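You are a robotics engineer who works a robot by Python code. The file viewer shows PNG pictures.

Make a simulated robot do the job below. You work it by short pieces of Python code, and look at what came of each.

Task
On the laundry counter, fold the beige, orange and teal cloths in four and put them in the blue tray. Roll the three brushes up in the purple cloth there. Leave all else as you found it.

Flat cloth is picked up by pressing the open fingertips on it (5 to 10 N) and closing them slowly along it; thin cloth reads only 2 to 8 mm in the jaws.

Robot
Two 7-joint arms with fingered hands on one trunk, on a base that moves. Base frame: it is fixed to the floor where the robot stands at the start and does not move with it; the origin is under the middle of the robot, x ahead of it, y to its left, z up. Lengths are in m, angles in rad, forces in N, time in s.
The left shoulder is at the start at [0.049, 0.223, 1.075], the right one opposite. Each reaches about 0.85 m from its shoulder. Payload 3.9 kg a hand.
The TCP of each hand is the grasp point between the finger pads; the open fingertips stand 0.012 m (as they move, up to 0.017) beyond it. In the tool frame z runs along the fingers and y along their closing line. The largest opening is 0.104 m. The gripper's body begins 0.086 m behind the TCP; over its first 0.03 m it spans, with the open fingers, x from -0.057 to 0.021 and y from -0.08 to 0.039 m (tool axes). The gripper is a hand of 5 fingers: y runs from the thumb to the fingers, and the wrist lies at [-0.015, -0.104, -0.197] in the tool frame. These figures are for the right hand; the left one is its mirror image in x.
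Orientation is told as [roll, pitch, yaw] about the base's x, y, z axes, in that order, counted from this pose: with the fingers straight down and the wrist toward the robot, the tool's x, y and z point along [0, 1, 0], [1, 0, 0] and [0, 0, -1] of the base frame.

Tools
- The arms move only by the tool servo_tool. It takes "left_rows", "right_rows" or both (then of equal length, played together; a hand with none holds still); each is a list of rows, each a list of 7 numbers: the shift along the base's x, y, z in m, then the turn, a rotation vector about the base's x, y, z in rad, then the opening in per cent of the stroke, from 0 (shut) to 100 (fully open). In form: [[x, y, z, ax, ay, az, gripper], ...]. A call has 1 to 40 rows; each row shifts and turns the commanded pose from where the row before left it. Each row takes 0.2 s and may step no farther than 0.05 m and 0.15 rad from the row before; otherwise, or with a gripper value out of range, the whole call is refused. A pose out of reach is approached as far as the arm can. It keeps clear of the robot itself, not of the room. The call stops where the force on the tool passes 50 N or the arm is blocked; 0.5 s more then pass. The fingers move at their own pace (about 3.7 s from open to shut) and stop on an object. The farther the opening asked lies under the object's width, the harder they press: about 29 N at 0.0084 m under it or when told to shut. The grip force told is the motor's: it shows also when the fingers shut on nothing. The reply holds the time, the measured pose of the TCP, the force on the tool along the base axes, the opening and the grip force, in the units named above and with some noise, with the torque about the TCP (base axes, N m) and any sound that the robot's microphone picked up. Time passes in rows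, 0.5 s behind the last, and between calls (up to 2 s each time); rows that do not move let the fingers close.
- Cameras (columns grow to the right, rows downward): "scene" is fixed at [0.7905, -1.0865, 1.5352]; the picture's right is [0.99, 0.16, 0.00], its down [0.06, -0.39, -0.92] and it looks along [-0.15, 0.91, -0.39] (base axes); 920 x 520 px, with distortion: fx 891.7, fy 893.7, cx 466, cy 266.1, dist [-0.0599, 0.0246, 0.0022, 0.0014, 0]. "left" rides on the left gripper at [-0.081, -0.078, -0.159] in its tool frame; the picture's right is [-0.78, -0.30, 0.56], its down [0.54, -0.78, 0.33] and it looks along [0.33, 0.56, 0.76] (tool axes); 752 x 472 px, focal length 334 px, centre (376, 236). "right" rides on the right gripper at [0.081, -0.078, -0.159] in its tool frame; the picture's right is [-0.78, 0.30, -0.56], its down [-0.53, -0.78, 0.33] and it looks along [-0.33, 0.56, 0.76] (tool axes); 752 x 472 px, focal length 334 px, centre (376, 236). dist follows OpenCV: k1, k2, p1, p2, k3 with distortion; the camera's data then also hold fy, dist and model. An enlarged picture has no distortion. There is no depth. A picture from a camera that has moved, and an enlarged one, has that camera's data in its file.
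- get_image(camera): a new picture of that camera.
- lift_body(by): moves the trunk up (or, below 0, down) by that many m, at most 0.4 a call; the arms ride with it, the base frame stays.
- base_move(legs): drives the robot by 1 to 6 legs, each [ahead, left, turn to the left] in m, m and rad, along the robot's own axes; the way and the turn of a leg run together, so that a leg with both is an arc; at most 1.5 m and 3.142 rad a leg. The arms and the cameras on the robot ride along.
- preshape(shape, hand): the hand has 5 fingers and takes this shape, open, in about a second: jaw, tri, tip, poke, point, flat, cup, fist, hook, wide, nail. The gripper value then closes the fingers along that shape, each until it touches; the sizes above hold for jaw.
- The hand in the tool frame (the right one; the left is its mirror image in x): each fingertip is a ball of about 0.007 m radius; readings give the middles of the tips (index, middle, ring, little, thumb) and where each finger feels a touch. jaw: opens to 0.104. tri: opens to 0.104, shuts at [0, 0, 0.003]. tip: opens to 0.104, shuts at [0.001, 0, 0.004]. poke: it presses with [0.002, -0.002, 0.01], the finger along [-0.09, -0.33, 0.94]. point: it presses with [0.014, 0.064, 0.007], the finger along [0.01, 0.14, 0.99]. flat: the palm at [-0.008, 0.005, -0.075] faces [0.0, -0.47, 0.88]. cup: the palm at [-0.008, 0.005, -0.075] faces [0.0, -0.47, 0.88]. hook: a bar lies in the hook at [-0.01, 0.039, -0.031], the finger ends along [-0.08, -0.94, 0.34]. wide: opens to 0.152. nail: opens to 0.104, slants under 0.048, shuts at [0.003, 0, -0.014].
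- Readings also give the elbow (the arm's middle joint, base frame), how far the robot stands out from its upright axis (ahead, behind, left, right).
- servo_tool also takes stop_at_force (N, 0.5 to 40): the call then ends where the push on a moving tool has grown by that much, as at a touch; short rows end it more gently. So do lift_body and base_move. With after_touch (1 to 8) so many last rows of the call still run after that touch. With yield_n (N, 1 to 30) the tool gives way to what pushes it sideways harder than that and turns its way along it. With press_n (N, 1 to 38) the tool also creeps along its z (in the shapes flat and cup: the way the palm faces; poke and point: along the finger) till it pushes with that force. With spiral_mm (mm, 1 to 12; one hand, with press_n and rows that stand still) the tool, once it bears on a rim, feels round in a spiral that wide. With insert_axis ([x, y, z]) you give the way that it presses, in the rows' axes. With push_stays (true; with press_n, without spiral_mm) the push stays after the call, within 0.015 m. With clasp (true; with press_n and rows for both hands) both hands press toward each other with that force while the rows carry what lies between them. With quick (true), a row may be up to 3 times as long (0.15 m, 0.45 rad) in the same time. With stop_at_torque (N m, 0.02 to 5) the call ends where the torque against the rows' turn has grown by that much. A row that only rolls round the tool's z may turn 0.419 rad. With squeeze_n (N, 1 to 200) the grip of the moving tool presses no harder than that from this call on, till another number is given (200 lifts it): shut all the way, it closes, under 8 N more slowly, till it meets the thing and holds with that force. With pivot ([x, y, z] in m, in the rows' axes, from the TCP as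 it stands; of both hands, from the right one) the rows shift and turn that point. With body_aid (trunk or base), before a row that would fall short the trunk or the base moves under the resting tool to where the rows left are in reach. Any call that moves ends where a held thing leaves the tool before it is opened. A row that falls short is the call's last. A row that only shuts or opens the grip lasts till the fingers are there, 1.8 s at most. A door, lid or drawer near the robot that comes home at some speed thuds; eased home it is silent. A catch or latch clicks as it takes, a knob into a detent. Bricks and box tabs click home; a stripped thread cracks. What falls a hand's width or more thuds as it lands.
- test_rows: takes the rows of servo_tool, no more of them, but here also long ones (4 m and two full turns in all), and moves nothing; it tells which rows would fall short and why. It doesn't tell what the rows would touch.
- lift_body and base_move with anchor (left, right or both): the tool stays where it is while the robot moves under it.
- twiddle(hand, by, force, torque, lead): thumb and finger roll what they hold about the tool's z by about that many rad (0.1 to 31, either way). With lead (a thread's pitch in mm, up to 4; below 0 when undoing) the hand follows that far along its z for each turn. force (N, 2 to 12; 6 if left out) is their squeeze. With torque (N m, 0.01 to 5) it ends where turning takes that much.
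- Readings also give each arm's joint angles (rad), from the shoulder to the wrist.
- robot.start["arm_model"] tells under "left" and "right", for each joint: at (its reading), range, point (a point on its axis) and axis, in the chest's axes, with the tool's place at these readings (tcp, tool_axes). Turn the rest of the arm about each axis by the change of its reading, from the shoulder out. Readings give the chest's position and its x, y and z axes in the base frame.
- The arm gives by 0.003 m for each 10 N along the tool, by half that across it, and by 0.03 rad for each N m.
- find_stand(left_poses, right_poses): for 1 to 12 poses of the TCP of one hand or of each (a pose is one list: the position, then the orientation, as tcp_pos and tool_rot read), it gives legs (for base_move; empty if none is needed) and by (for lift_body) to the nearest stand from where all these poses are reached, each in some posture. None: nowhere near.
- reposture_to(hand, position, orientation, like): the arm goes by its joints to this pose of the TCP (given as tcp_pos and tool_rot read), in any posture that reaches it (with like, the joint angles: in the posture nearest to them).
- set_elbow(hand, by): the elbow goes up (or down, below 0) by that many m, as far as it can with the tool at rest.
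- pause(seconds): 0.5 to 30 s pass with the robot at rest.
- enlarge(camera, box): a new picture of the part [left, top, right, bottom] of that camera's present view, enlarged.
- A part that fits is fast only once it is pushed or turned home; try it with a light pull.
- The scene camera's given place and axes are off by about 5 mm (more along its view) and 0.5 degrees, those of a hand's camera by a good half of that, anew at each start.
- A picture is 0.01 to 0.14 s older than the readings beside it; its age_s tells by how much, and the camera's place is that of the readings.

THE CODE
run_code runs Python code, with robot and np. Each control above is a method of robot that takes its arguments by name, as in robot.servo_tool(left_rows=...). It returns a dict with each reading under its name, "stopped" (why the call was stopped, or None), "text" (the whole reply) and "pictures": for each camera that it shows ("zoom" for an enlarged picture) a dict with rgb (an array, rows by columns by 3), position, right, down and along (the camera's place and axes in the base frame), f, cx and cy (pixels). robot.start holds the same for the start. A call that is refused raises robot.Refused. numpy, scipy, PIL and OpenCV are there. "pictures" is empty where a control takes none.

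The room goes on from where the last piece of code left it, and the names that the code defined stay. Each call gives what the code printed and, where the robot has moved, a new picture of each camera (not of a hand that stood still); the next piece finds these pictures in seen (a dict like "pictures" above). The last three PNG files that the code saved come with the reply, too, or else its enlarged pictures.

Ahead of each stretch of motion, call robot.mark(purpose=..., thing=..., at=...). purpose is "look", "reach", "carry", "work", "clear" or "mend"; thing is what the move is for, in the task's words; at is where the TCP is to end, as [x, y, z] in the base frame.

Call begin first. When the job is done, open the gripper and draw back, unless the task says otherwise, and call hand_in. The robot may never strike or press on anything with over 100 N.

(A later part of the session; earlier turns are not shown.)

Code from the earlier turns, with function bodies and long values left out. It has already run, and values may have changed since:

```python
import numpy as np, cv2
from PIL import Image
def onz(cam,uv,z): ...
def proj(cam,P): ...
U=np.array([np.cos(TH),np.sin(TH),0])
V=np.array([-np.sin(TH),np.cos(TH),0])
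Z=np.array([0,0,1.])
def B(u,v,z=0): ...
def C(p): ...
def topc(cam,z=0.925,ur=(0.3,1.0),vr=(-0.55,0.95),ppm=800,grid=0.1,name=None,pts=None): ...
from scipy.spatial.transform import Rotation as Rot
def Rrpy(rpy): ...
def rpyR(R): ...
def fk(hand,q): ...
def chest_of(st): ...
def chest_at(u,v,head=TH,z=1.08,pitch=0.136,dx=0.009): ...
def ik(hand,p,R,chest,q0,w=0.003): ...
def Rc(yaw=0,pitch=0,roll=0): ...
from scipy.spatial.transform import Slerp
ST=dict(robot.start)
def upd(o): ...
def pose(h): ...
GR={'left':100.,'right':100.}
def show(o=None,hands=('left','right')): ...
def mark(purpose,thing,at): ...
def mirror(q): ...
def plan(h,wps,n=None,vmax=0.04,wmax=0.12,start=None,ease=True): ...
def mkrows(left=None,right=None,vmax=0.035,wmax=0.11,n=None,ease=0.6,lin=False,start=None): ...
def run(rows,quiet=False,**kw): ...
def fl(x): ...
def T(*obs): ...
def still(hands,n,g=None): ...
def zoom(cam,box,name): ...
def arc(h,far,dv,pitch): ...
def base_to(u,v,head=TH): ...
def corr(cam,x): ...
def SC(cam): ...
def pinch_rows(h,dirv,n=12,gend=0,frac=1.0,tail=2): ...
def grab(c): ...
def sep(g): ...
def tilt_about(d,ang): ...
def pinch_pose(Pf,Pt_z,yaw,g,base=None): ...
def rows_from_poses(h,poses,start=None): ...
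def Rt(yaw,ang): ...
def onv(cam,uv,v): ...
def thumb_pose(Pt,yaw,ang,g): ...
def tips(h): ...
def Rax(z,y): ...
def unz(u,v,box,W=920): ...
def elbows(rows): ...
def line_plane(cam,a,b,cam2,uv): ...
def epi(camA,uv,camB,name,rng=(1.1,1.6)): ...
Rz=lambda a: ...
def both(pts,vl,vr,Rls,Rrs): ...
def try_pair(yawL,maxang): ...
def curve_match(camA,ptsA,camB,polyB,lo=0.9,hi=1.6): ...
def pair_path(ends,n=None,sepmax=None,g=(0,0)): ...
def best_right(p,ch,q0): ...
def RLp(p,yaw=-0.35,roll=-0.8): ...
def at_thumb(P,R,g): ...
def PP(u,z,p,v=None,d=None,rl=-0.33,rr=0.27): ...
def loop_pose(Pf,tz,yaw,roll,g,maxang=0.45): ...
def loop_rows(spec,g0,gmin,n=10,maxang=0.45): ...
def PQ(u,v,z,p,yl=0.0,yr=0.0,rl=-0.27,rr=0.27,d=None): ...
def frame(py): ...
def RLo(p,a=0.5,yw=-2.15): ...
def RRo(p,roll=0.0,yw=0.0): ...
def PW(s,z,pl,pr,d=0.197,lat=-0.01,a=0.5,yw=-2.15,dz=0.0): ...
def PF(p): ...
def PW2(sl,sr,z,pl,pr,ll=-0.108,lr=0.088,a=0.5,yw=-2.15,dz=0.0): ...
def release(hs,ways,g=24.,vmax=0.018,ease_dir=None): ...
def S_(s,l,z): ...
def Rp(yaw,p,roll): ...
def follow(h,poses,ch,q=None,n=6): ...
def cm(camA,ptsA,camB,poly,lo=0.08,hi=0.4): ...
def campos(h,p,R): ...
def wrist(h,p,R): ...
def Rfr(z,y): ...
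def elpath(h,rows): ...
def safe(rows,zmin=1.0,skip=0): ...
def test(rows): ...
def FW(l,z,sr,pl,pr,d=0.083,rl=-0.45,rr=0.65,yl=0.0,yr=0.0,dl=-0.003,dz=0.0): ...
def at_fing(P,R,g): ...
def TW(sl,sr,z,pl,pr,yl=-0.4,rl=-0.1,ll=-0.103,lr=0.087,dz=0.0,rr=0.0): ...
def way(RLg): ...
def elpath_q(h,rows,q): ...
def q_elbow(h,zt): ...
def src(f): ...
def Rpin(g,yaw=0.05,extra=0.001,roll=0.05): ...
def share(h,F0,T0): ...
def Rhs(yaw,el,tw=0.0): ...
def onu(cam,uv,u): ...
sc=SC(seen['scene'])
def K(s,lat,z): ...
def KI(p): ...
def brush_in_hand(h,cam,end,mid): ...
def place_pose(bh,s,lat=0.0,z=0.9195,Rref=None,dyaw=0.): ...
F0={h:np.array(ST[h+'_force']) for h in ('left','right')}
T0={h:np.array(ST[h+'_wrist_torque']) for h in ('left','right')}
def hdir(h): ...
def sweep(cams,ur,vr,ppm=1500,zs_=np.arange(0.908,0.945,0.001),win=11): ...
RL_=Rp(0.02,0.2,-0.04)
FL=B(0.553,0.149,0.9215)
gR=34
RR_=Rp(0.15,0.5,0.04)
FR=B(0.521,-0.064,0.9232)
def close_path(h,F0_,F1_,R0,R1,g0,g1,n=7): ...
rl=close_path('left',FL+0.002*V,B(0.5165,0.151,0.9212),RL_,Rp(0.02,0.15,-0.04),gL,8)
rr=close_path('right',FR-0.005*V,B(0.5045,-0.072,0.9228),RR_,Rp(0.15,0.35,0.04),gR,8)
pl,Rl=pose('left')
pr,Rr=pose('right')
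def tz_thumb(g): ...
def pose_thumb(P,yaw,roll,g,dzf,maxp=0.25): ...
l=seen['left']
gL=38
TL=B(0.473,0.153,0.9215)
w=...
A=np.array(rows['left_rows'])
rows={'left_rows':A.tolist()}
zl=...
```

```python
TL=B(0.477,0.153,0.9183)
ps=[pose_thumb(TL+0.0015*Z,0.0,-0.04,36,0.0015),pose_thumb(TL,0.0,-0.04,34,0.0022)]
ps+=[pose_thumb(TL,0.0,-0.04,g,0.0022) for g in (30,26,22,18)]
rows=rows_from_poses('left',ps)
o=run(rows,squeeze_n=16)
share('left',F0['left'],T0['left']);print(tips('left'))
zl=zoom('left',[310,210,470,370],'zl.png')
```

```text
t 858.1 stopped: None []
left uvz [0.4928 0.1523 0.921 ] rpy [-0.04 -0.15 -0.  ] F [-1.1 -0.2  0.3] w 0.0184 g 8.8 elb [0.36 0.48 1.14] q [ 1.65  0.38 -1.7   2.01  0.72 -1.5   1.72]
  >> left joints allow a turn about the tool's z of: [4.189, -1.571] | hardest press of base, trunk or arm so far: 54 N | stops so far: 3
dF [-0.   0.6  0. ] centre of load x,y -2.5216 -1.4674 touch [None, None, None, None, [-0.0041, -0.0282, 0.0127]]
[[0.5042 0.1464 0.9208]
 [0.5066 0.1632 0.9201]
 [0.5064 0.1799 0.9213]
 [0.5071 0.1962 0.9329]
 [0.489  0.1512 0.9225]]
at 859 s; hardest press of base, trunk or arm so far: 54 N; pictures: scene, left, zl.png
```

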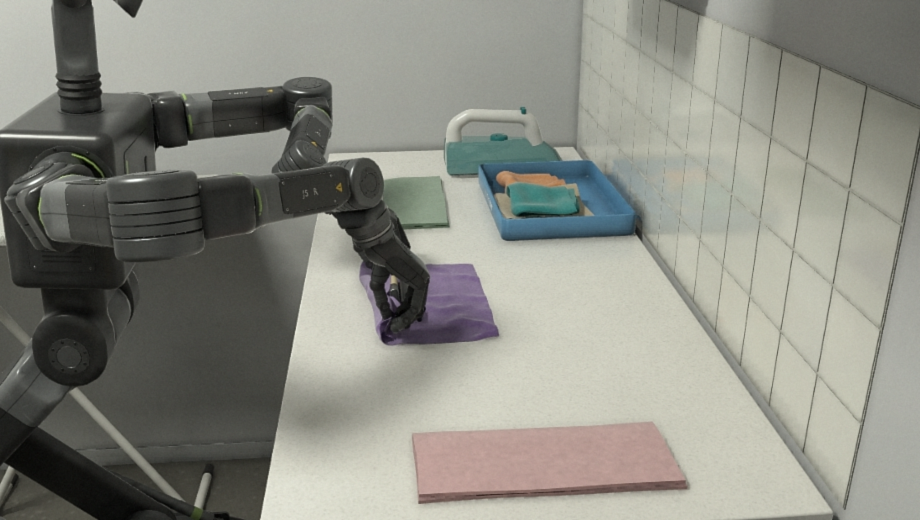

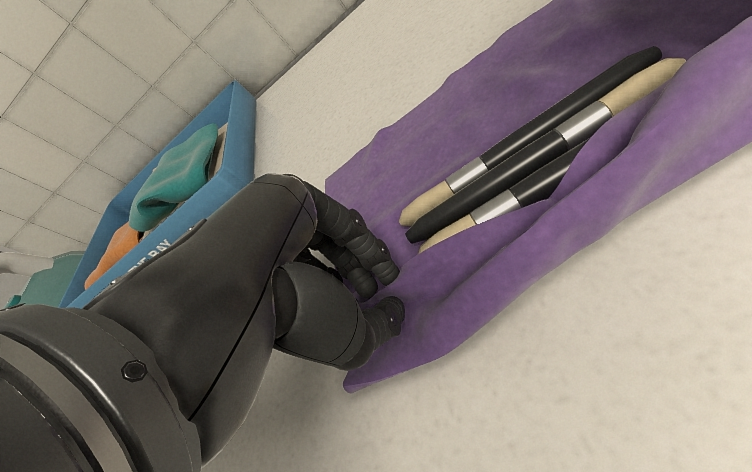

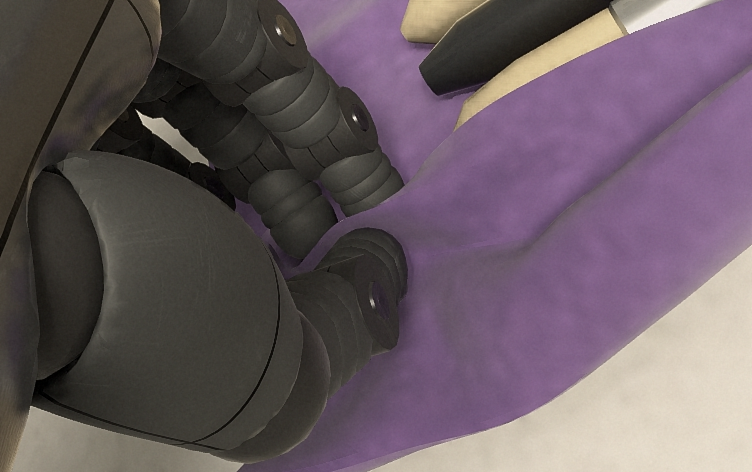

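```python
A=[[*fl(-0.0015*U),0,0,0,12.],[*fl(-0.001*U),0,0,0,6.],[0,0,0,0,0,0,0.],[0,0,0,0,0,0,0.]]
o=run({'left_rows':A},squeeze_n=16,quiet=True);print(ST['left_width'],tips('left'))
pl,Rl=pose('left')
rows=mkrows(left=[(pl+B(0.002,0.004,0.018),Rp(0.0,0.0,-0.04),0)],n=4,ease=0.6)
o=run(rows)
zl=zoom('left',[290,190,490,400],'zl.png')
```

```text
0.0062 [[0.5009 0.146  0.9197]
 [0.498  0.1639 0.9193]
 [0.4953 0.1813 0.9212]
 [0.4974 0.1966 0.9327]
 [0.488  0.1519 0.921 ]]
t 861.5 stopped: None []
left uvz [0.492  0.1563 0.94  ] rpy [-0.03  0.    0.  ] F [-1.1 -0.6  0.4] w 0.0036 g 16.8 elb [0.35 0.48 1.15] q [ 1.68  0.39 -1.61  1.92  0.95 -1.49  1.58]
  >> left joints allow a turn about the tool's z of: [3.84, -1.92] | hardest press of base, trunk or arm so far: 54 N | stops so far: 3
at 862 s; hardest press of base, trunk or arm so far: 54 N; pictures: scene, left, zl.png
```

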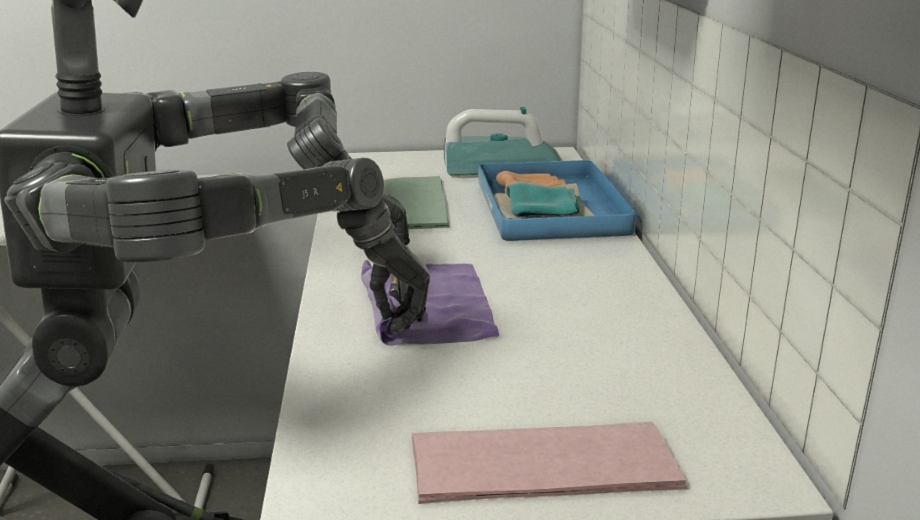

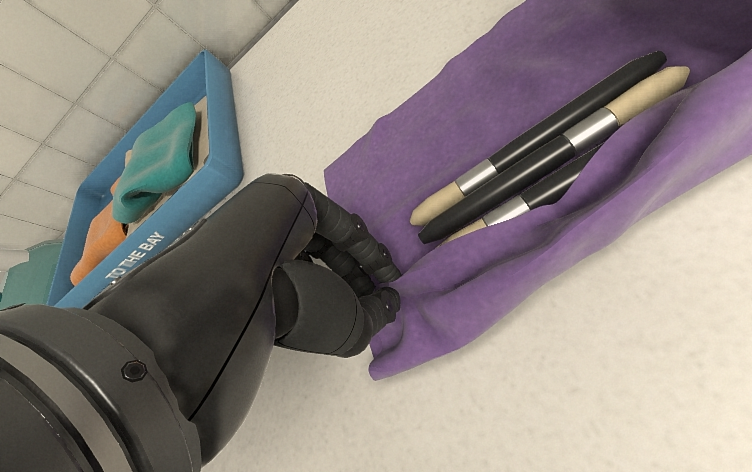

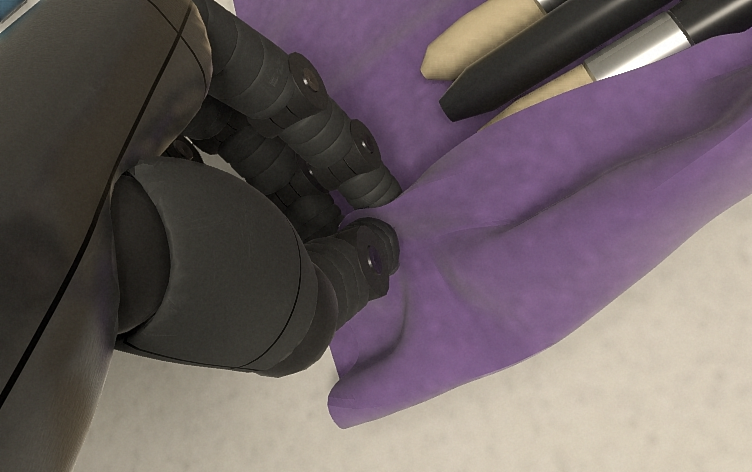

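```python
wl=[(B(0.502,0.159,0.962),Rp(0.0,0.05,-0.04),0),(B(0.53,0.162,0.97),Rp(0.0,0.15,-0.04),0),(B(0.558,0.163,0.962),Rp(0.0,0.25,-0.04),0)]
wr=[(B(0.502,-0.0734,0.964),Rp(0.15,0.1,0.04),0),(B(0.524,-0.0734,0.972),Rp(0.15,0.0,0.04),0),(B(0.548,-0.0734,0.966),Rp(0.15,-0.05,0.04),0)]
rows=mkrows(left=wl,right=wr,vmax=0.01,wmax=0.08,ease=0.7)
print(np.linalg.norm(campos('left',*wl[-1][:2])-campos('right',*wr[-1][:2])))
mark('work','purple cloth',wr[-1][0])
if safe(rows,1.06):
    o=run(rows)
    zs=SC(zoom('scene',[330,215,530,352],'zs.png'))
```

```text
0.12407637846879782
10 rows: every row is in reach
left_rows lowest elbow 1.15 end [0.36 0.45 1.15]
right_rows lowest elbow 9 end [ 0.24 -0.33  1.2 ]
t 864.1 stopped: None []
left uvz [0.5586 0.163  0.9617] rpy [-0.04  0.25  0.  ] F [-1.1 -0.8  0.3] w 0.0036 g 15.4 elb [0.36 0.45 1.16] q [ 1.7   0.3  -1.52  1.45  1.27 -1.45  1.18]
right uvz [ 0.5482 -0.0735  0.9658] rpy [ 0.04 -0.05  0.15] F [-0.9  1.1  0. ] w 0.0054 g 16.5 elb [ 0.23 -0.33  1.2 ] q [ 1.99  0.98 -1.94  1.92  1.19 -0.94  0.97]
  >> left joints allow a turn about the tool's z of: [1.92, -1.396] | right joints allow a turn about the tool's z of: [2.793, -3.316] | hardest press of base, trunk or arm so far: 54 N | stops so far: 3
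at 864 s; hardest press of base, trunk or arm so far: 54 N; pictures: scene, right, left, zs.png
```

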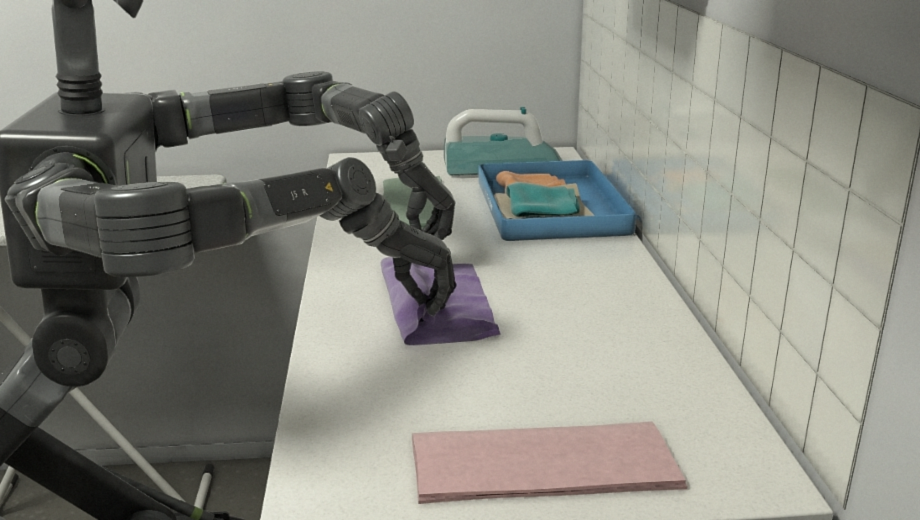

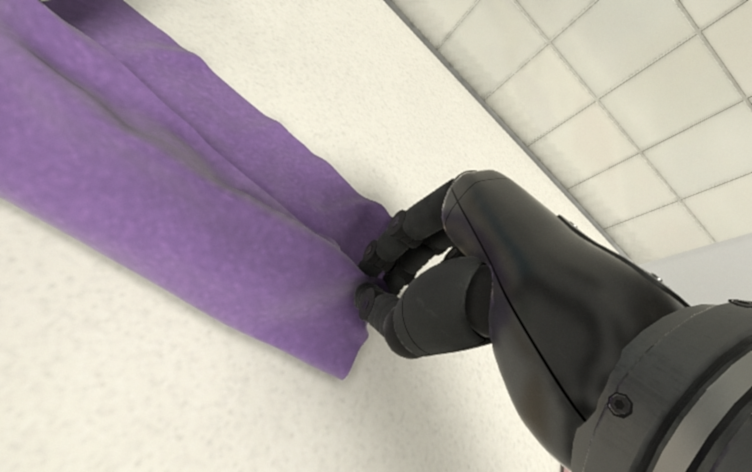

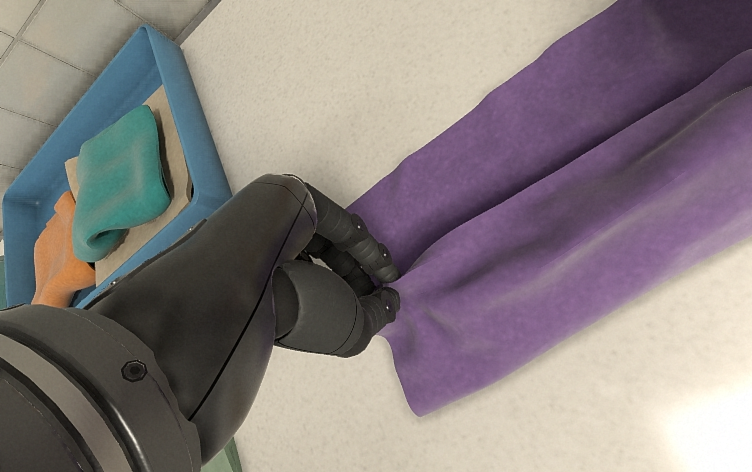

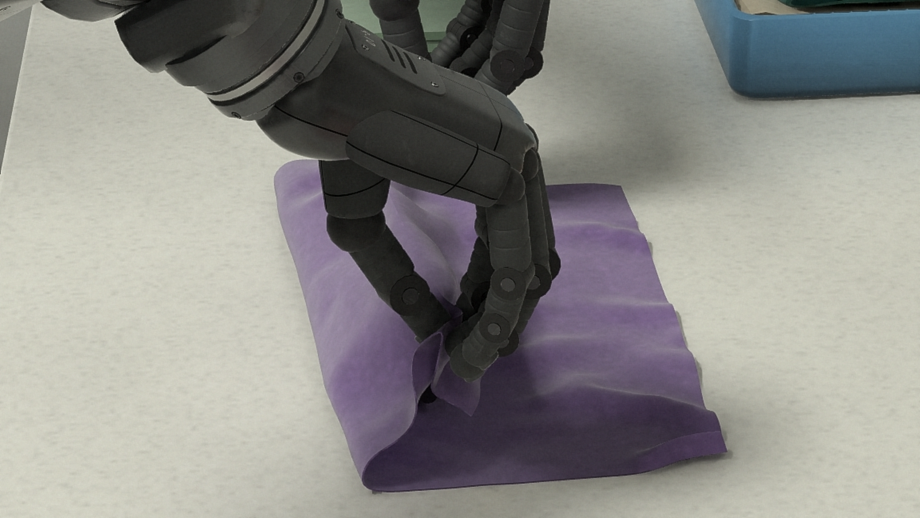

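```python
l=seen['left'];r=seen['right']
c=proj(sc,B(0.55,-0.06,0.93));z2=SC(zoom('scene',[c[0]-50,c[1]-28,c[0]+50,c[1]+28],'z2.png'))
print('rear R',[np.round(C(onz(r,p,0.918)),4) for p in [(0,200),(100,255),(220,322),(343,378)]])
print('rear L',[np.round(C(onz(l,p,0.918)),4) for p in [(420,416),(520,368),(640,293),(752,222)]])
print('far',[np.round(C(onz(l,p,0.912)),4) for p in [(350,205),(450,135),(590,20)]],np.round(C(onz(zs,(727,452),0.912)),4))
zl=zoom('left',[390,20,752,300],'zl.png');zr=zoom('right',[0,0,400,290],'zr.png')
```

```text
rear R [array([0.4944, 0.0973, 0.918 ]), array([0.4986, 0.0505, 0.918 ]), array([ 0.5042, -0.017 ,  0.918 ]), array([ 0.5177, -0.099 ,  0.918 ])]
rear L [array([0.489 , 0.1919, 0.918 ]), array([0.4916, 0.1212, 0.918 ]), array([0.5015, 0.0475, 0.918 ]), array([ 0.5095, -0.0096,  0.918 ])]
far [array([0.6468, 0.1746, 0.912 ]), array([0.6461, 0.0817, 0.912 ]), array([ 0.6552, -0.026 ,  0.912 ])] [ 0.6573 -0.0807  0.912 ]
at 864 s; hardest press of base, trunk or arm so far: 54 N; pictures: z2.png, zl.png, zr.png
```

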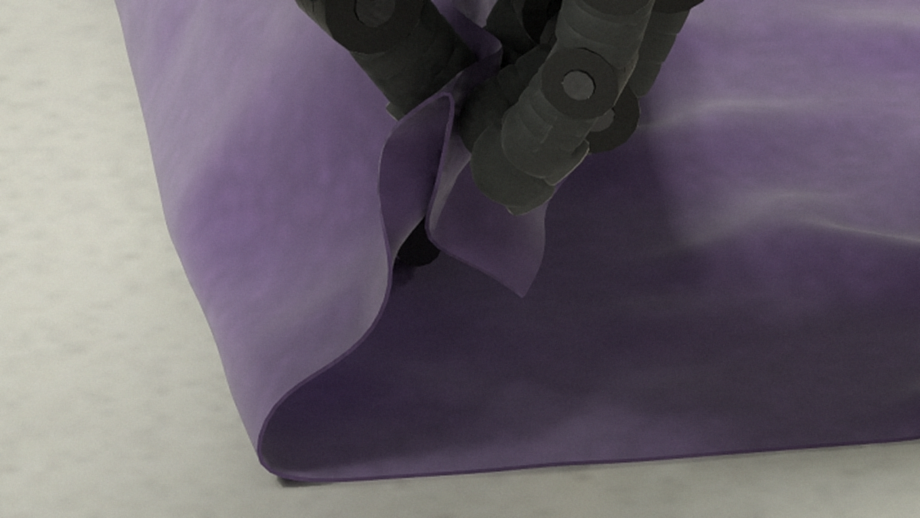

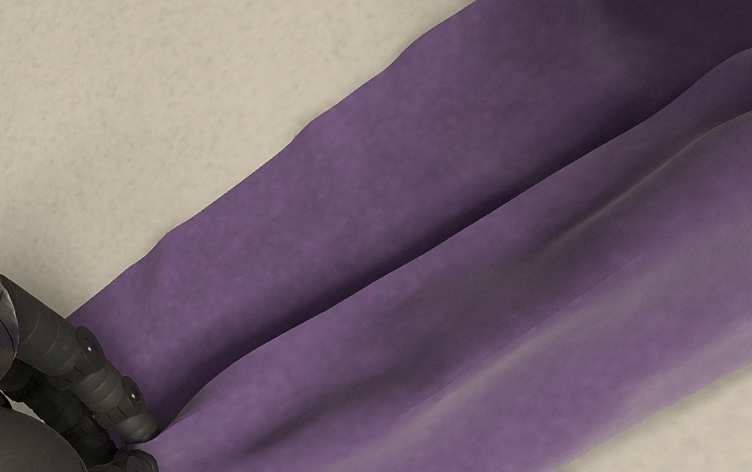

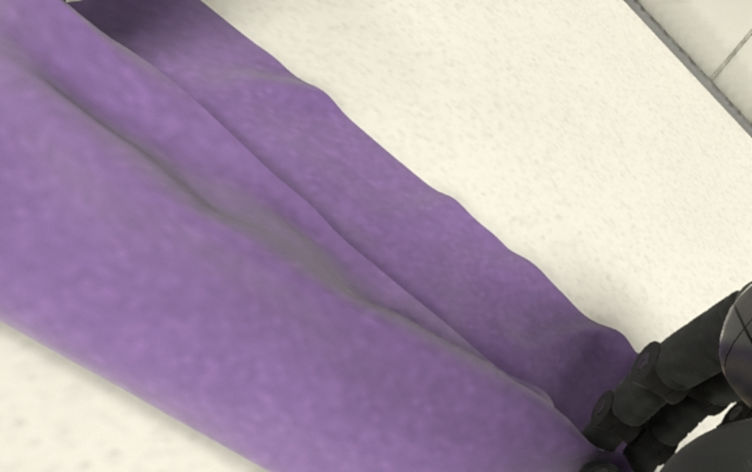

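```python
wl=[(B(0.575,0.163,0.949),Rp(0.0,0.3,-0.04),0),(B(0.583,0.163,0.935),Rp(0.0,0.35,-0.04),0)]
wr=[(B(0.556,-0.0734,0.951),Rp(0.15,-0.1,0.04),0),(B(0.550,-0.0734,0.938),Rp(0.15,-0.18,0.04),0)]
r1=mkrows(left=wl,right=wr,vmax=0.008,wmax=0.08,ease=0.7)
op={'left_rows':[[*fl(0.003*U+0.0005*Z),0,0,0,g] for g in (8.,16.,24.)],'right_rows':[[*fl(0.001*U+0.0005*Z),0,0,0,g] for g in (8.,16.,24.)]}
old=dict(GR);GR['left']=GR['right']=24
wl2=[(B(0.60,0.165,0.948),Rp(0.0,0.25,-0.04),32),(B(0.60,0.19,0.98),Rp(-0.15,0.1,-0.05),34),(B(0.575,0.26,1.0),Rp(-0.5,-0.1,-0.1),34)]
wr2=[(B(0.555,-0.073,0.95),Rp(0.15,-0.15,0.04),32),(B(0.553,-0.06,0.98),Rp(0.12,-0.1,0.04),36),(B(0.53,-0.01,0.99),Rp(0.08,0.0,0.04),40)]
r2=mkrows(left=wl2,right=wr2,vmax=0.018,wmax=0.1,ease=0.6,start={'left':(wl[-1][0]+0.009*U+0.0015*Z,wl[-1][1]),'right':(wr[-1][0]+0.003*U+0.0015*Z,wr[-1][1])});GR.update(old)
rows={k:r1[k]+op[k]+r2[k] for k in r1}
mark('work','purple cloth',wr[-1][0])
if safe(rows,1.06):
    o=run(rows)
    zs=SC(zoom('scene',[330,215,530,352],'zs.png'))
```

```text
18 rows: every row is in reach
left_rows lowest elbow 1.137 end [0.3  0.58 1.14]
right_rows lowest elbow 1.209 end [ 0.27 -0.3   1.22]
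t 868.5 stopped: None []
left uvz [0.575  0.2608 0.9999] rpy [-0.1 -0.1 -0.5] F [-0.8 -0.4  0.8] w 0.0332 g 0.1 elb [0.3  0.59 1.14] q [ 1.63  0.76 -1.41  1.72  1.31 -1.02  0.55]
right uvz [ 0.5307 -0.0089  0.9908] rpy [ 0.04 -0.01  0.08] F [-0.4  0.8  0. ] w 0.04 g 0.1 elb [ 0.27 -0.3   1.22] q [ 2.04  0.82 -1.9   1.96  1.22 -1.09  1.2 ]
  >> left joints allow a turn about the tool's z of: [2.094, -2.967] | right joints allow a turn about the tool's z of: [2.618, -3.491] | hardest press of base, trunk or arm so far: 54 N | stops so far: 3
at 868 s; hardest press of base, trunk or arm so far: 54 N; pictures: scene, right, left, zs.png
```

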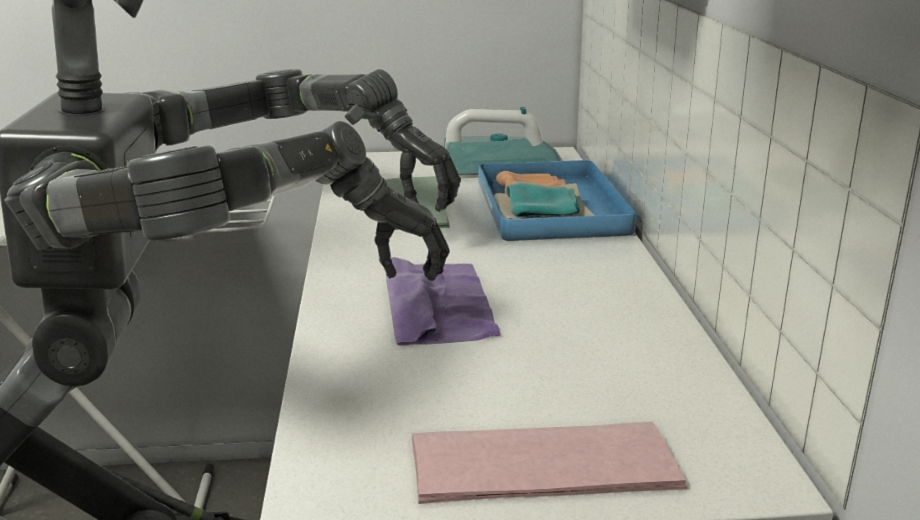

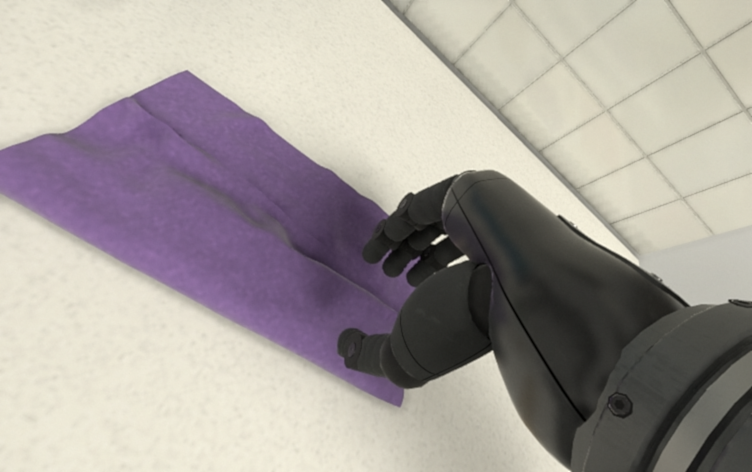

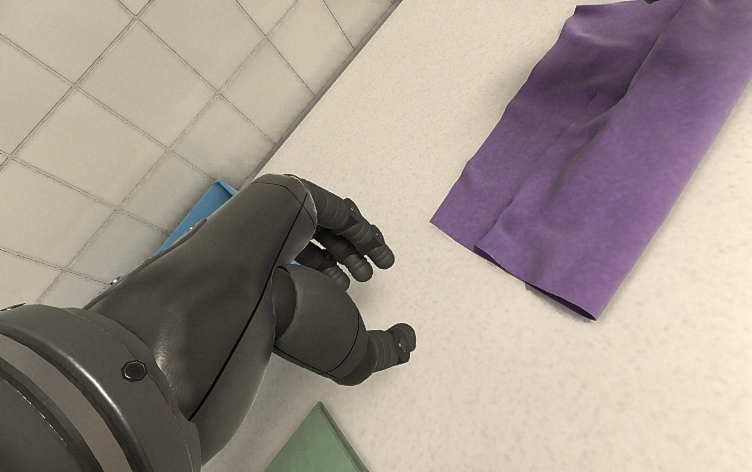

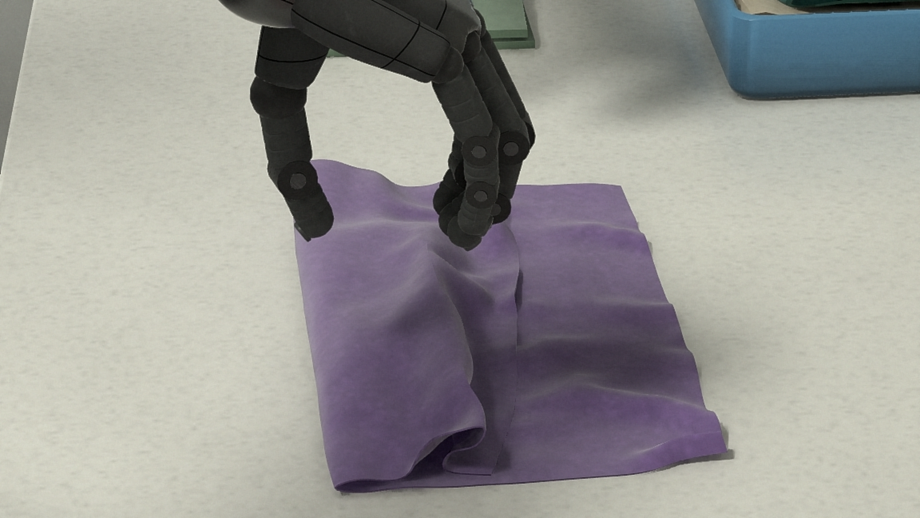

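```python
r=seen['right'];l=seen['left']
print('edge',[np.round(C(onz(r,p,0.914)),4) for p in [(133,98),(190,145),(270,203),(340,260),(395,298)]],np.round(C(onz(zs,(495,472),0.914)),4))
print('rear',[np.round(C(onz(r,p,0.919)),4) for p in [(0,192),(100,247),(200,300),(300,355),(400,406)]])
mark('reach','purple cloth',B(0.48,0.05,0.97))
o=upd(robot.preshape(shape='flat',hand='right'));show(o,['right']);print(ST['right_fingertips'],ST['right_shape'])
```

```text
edge [array([0.5952, 0.1897, 0.914 ]), array([0.5907, 0.1419, 0.914 ]), array([0.5896, 0.0717, 0.914 ]), array([ 0.5836, -0.0007,  0.914 ]), array([ 0.5839, -0.0612,  0.914 ])] [ 0.5656 -0.0911  0.914 ]
rear [array([0.4956, 0.1826, 0.919 ]), array([0.4969, 0.1294, 0.919 ]), array([0.4994, 0.0677, 0.919 ]), array([ 0.5013, -0.0066,  0.919 ]), array([ 0.5061, -0.0955,  0.919 ])]
t 869.4 stopped: None []
right uvz [ 0.5308 -0.0089  0.9908] rpy [ 0.04 -0.    0.08] F [-0.5  1.   0. ] w 0.096 g 0.1 elb [ 0.27 -0.3   1.22] q [ 2.04  0.82 -1.9   1.96  1.22 -1.09  1.2 ]
[[0.0102, 0.0913, -0.0198], [-0.0113, 0.1026, -0.0146], [-0.0324, 0.0912, -0.0173], [-0.0542, 0.0706, -0.0309], [0.0459, 0.0538, -0.0462]] flat
at 869 s; hardest press of base, trunk or arm so far: 54 N; pictures: scene, right
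```

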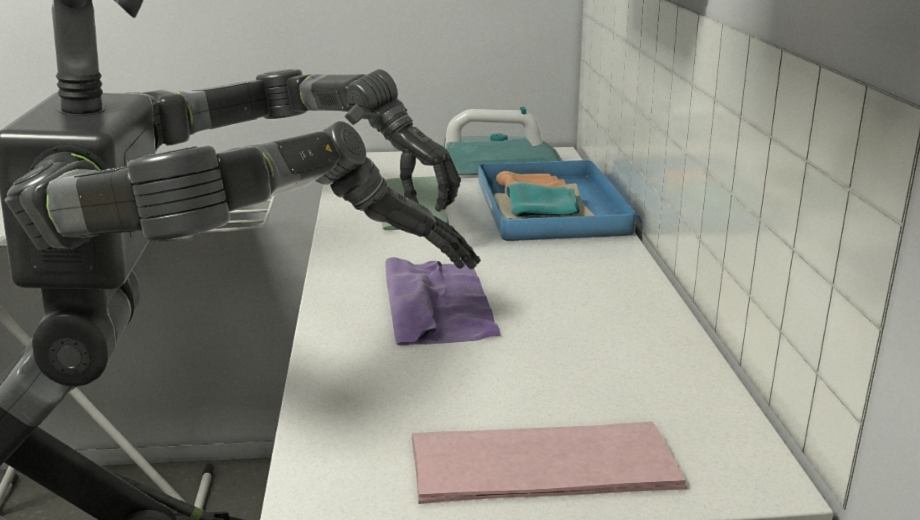

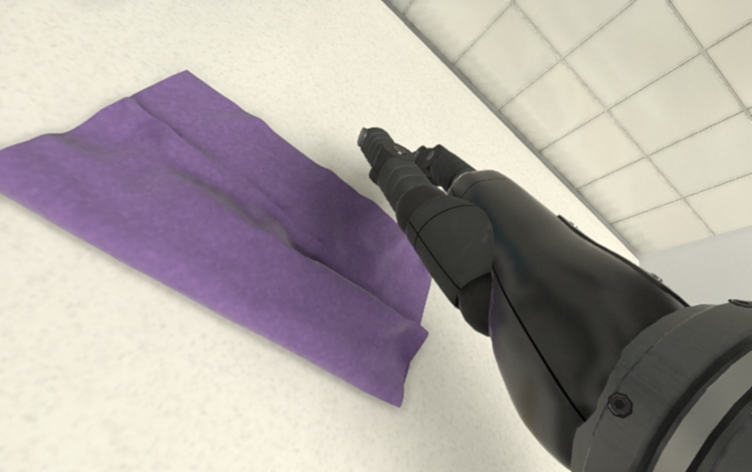

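```python
zs=SC(zoom('scene',[300,140,520,290],'zs.png'))
pr,Rr=pose('right')
nP=np.array([0,-0.47,0.88]);nP/=np.linalg.norm(nP);tP=np.array([0,nP[2],-nP[1]]);P0=np.array([-0.008,0.005,-0.075])
im=zs['rgb'].copy()
for x,col in ((-0.054,(255,0,0)),(-0.03,(0,255,0))):
    for n_ in (0,0.015):
        pts=[proj(zs,pr+Rr@(np.array([x,P0[1],P0[2]])+t*tP+n_*nP)) for t in np.arange(-0.16,0.13,0.02)]
        for p in pts: cv2.circle(im,(int(p[0]),int(p[1])),2,col,-1)
Image.fromarray(np.uint8(np.clip((im/255.)**0.7*255,0,255))).save('zs.png')
```

```text
at 869 s; hardest press of base, trunk or arm so far: 54 N; pictures: zs.png
```

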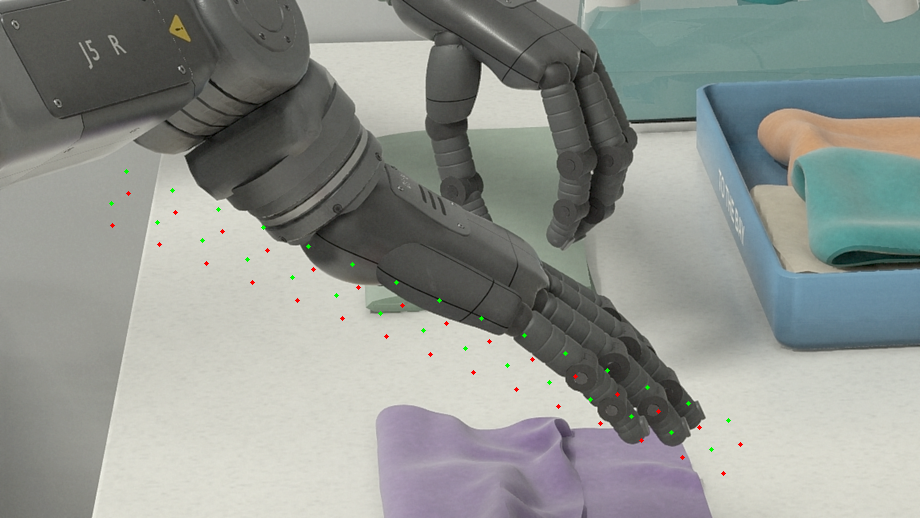

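```python
def flatQ(t,x=-0.011): return np.array([x,P0[1],P0[2]])+t*tP+(0.015-0.2*(0.108-t))*nP
def flat_pose(Pc,t,R): return Pc-R@flatQ(t),R
RF=Rp(0.035,-0.55,0.03);gF=float(GR['right']);print(gF,ST['right_width'])
p0=flat_pose(B(0.541,0.048,0.936),0.045,RF)[0]
print(np.round(C(p0),3),np.round(C(wrist('right',p0,RF)),3),np.round(C(campos('right',p0,RF)),3),np.round(C(p0+RF@(P0-0.06*tP)),3))
GR['right']=100.
t=mkrows(right=[(p0+0.025*Z,RF,100),(p0,RF,100),(p0-0.10*U,RF,100),(p0+0.14*U,RF,100)],vmax=0.02,lin=True)
safe(t,1.06);print(np.round(elpath('right',t)[::3],2))
```

```text
40.0 0.096
[0.53  0.06  0.869] [0.34  0.033 0.983] [0.377 0.131 0.966] [0.436 0.046 0.932]
28 rows: every row is in reach
right_rows lowest elbow 1.082 end [ 0.35 -0.21  1.11]
[[ 0.27 -0.3   1.22]
 [ 0.28 -0.29  1.21]
 [ 0.3  -0.28  1.17]
 [ 0.32 -0.25  1.11]
 [ 0.32 -0.25  1.1 ]
 [ 0.32 -0.24  1.09]
 [ 0.32 -0.25  1.1 ]
 [ 0.33 -0.24  1.11]
 [ 0.34 -0.22  1.11]
 [ 0.34 -0.21  1.11]]
at 869 s; hardest press of base, trunk or arm so far: 54 N; pictures: scene
```

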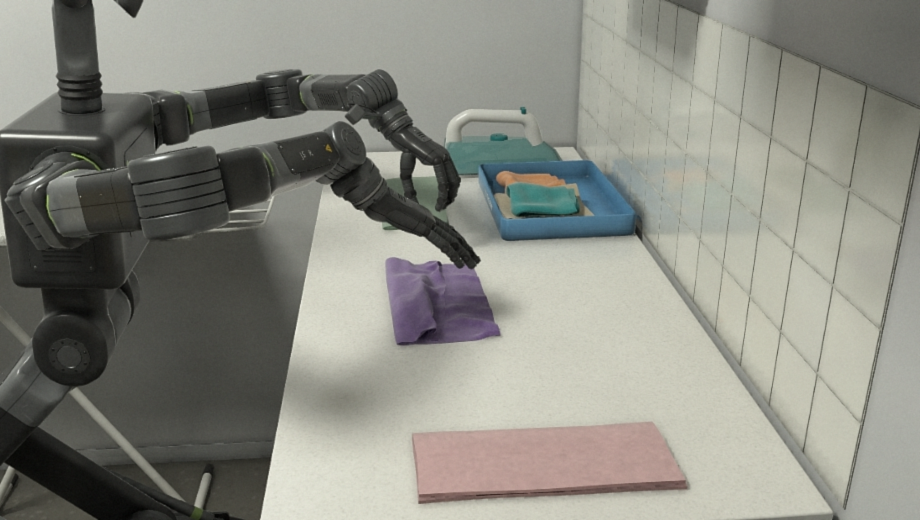

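```python
pr,Rr=pose('right')
mid=flat_pose(B(0.553,0.03,0.975),0.045,Rp(0.05,-0.4,0.03))
rows=mkrows(right=[(*mid,100),(p0+0.012*Z,RF,100),(p0+0.003*Z,RF,100)],vmax=0.02,wmax=0.09,ease=0.9)
mark('reach','purple cloth',p0)
if safe(rows,1.06):
    o=run(rows)
    print(tips('right'))
    zs=SC(zoom('scene',[240,215,530,372],'zs.png'))
    zl=zoom('left',[420,0,752,330],'zl.png')
```

```text
9 rows: every row is in reach
right_rows lowest elbow 1.106 end [ 0.32 -0.25  1.11]
t 872.4 stopped: None []
right uvz [0.5299 0.0589 0.8721] rpy [ 0.02 -0.55  0.04] F [-0.7  1.1  0.1] w 0.096 g 0.1 elb [ 0.32 -0.24  1.12] q [ 1.6   0.6  -2.07  2.12  0.02 -1.39  1.97]
  >> right joints allow a turn about the tool's z of: [1.396, -6.109] | hardest press of base, trunk or arm so far: 54 N | stops so far: 3
[[0.5992 0.0726 0.9427]
 [0.611  0.0508 0.943 ]
 [0.6019 0.0278 0.9431]
 [0.5785 0.0053 0.9407]
 [0.5512 0.0983 0.9412]]
at 872 s; hardest press of base, trunk or arm so far: 54 N; pictures: scene, right, zs.png, zl.png
```

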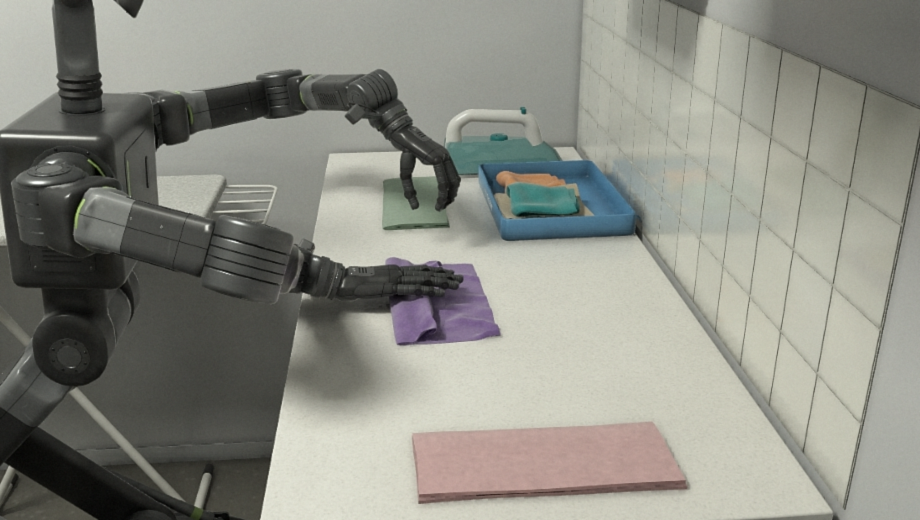

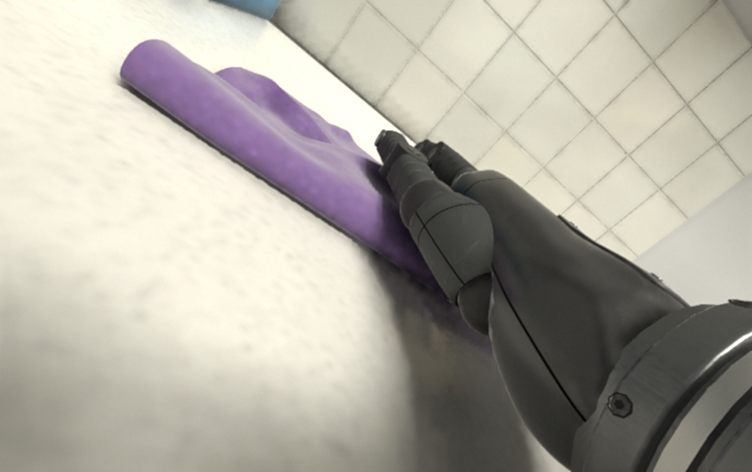

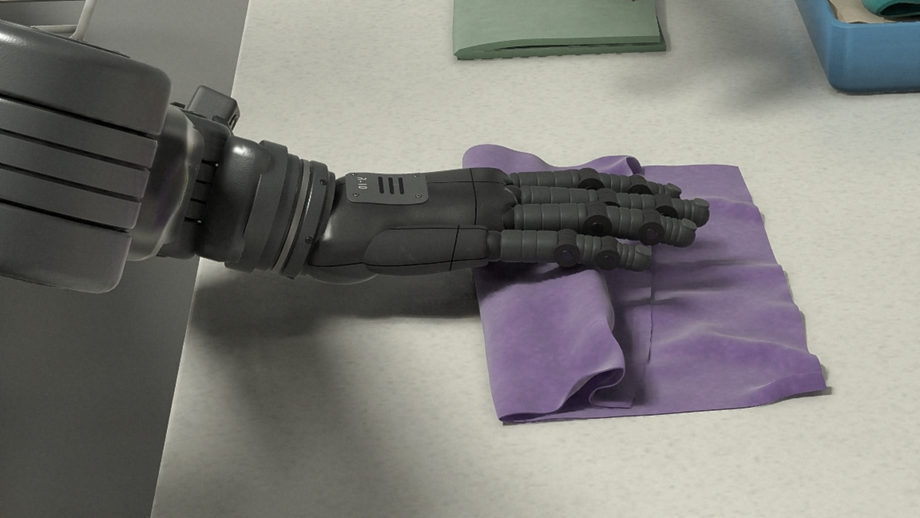

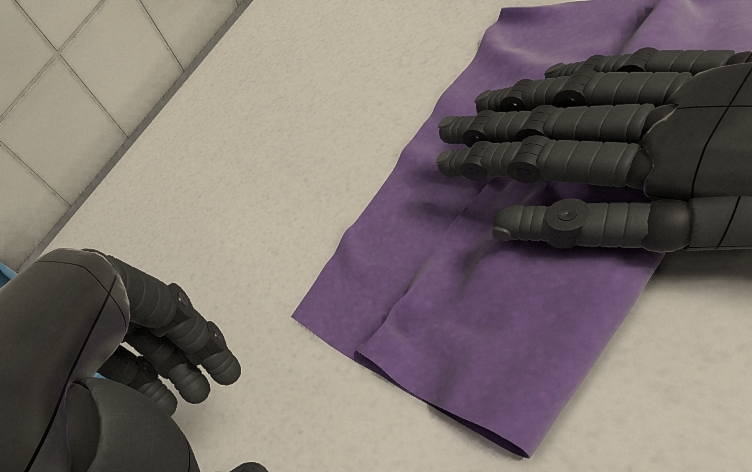

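```python
F0['right']=np.array(ST['right_force']);T0['right']=np.array(ST['right_wrist_torque'])
def loadpt(h='right'):
    p,R=pose(h);F=np.array(ST[h+'_force'])-F0[h];Tq=np.array(ST[h+'_wrist_torque'])-T0[h]
    f=C(F);t=C(Tq);rz=0.931-p[2]
    du=(rz*f[0]-t[1])/f[2];dv=(t[0]+rz*f[1])/f[2]
    print('dF',np.round(f,1),'load at u,v',round(C(p)[0]+du,3),round(C(p)[1]+dv,3))
mark('work','purple cloth',pose('right')[0])
o=run({'right_rows':[[0,0,-0.0015,0,0,0,100.]]*2+[[0,0,0,0,0,0,100.]]*4},press_n=3.5)
loadpt();print(tips('right'))
zs=SC(zoom('scene',[300,235,520,365],'zs.png'))
```

```text
t 874.0 stopped: None []
right uvz [0.5296 0.0599 0.8671] rpy [ 0.03 -0.55  0.04] F [-1.   1.5  3.1] w 0.096 g 0.1 elb [ 0.32 -0.24  1.11] q [ 1.59  0.6  -2.07  2.11  0.   -1.38  1.98]
  >> left_mean force: [-0.8, -0.97, 0.63] | right_mean force: [-1.06, 0.7, 3.67] | right joints allow a turn about the tool's z of: [1.396, -6.109] | hardest press of base, trunk or arm so far: 54 N | stops so far: 3
dF [-0.2  0.4  3. ] load at u,v 0.482 0.075
[[0.5989 0.0734 0.9377]
 [0.6108 0.0518 0.9379]
 [0.6018 0.0287 0.9379]
 [0.5784 0.0062 0.9355]
 [0.5511 0.1002 0.9372]]
at 875 s; hardest press of base, trunk or arm so far: 54 N; pictures: scene, right, zs.png
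```

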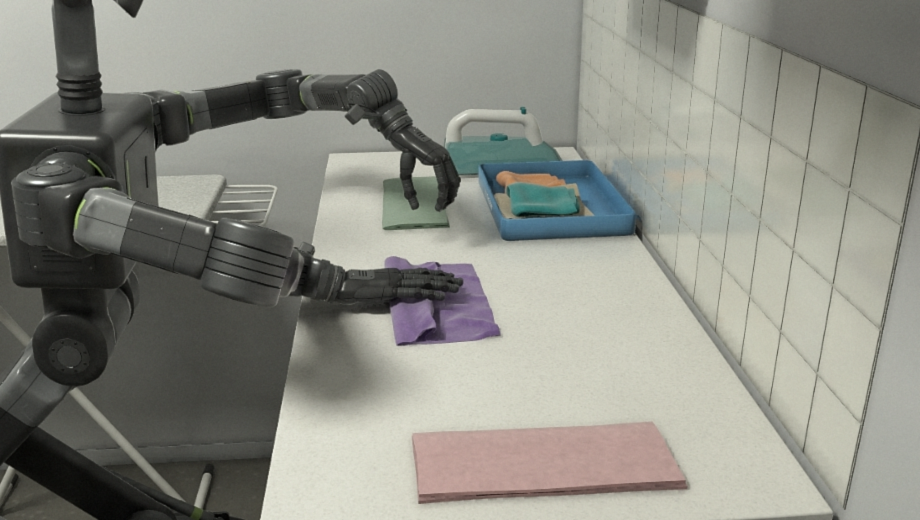

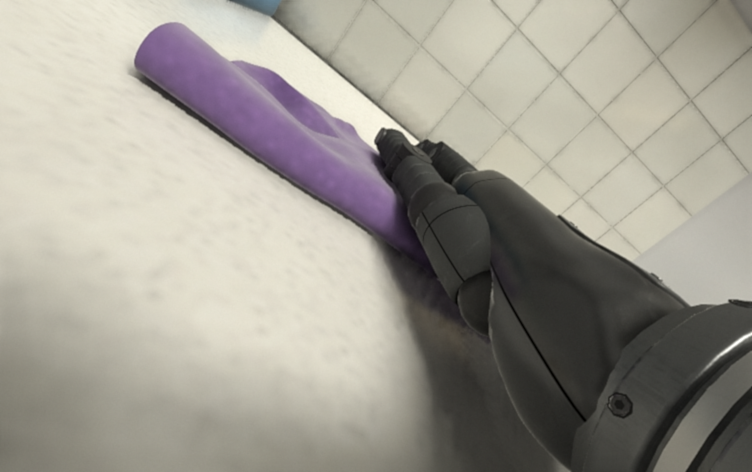

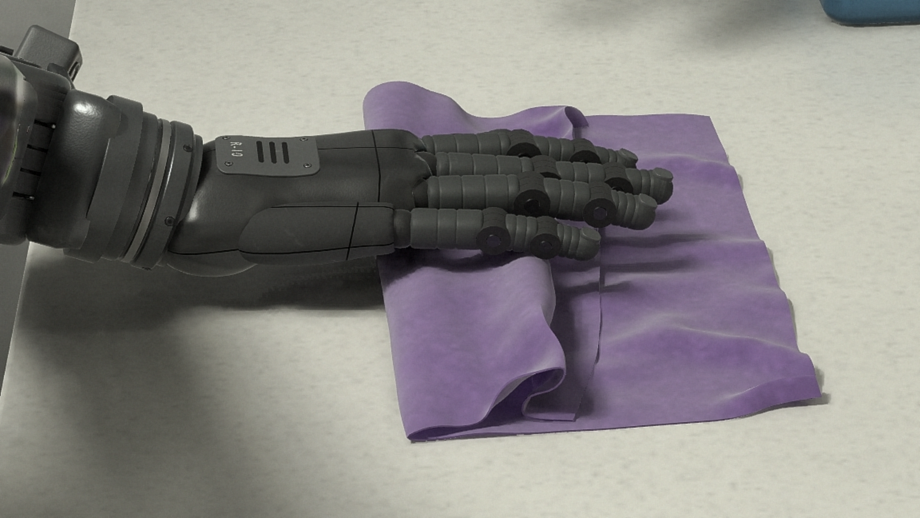

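```python
import inspect
zoom('scene',[300,235,520,365],'a.png')
l=grab('left');r=grab('right')
Image.fromarray(np.vstack([l['rgb'],r['rgb']])).save('b.png')
zoom('left',[420,0,752,330],'c.png')
show(None); print(tips('right')); print(RF, P0,tP,nP)
loadpt()
```

```text
left uvz [0.5748 0.2615 0.9996] rpy [-0.1 -0.1 -0.5] F [-1.1 -0.7  0.6] w 0.0332 g 0.0 elb [0.3  0.59 1.14] q [ 1.63  0.76 -1.41  1.72  1.31 -1.02  0.55]
right uvz [0.5296 0.0599 0.8671] rpy [ 0.03 -0.55  0.04] F [-1.   1.5  3.1] w 0.096 g 0.1 elb [ 0.32 -0.24  1.11] q [ 1.59  0.6  -2.07  2.11  0.   -1.38  1.98]
[[0.5989 0.0734 0.9377]
 [0.6108 0.0518 0.9379]
 [0.6018 0.0287 0.9379]
 [0.5784 0.0062 0.9355]
 [0.5511 0.1002 0.9372]]
[[-0.30084716  0.8169264   0.49205918]
 [ 0.95332946  0.24378128  0.17813933]
 [ 0.0255719   0.52268723 -0.85214091]] [-0.008  0.005 -0.075] [0.         0.88207532 0.47110841] [ 0.         -0.47110841  0.88207532]
dF [-0.2  0.4  3. ] load at u,v 0.482 0.075
at 875 s; hardest press of base, trunk or arm so far: 54 N; pictures: a.png, b.png, c.png
```

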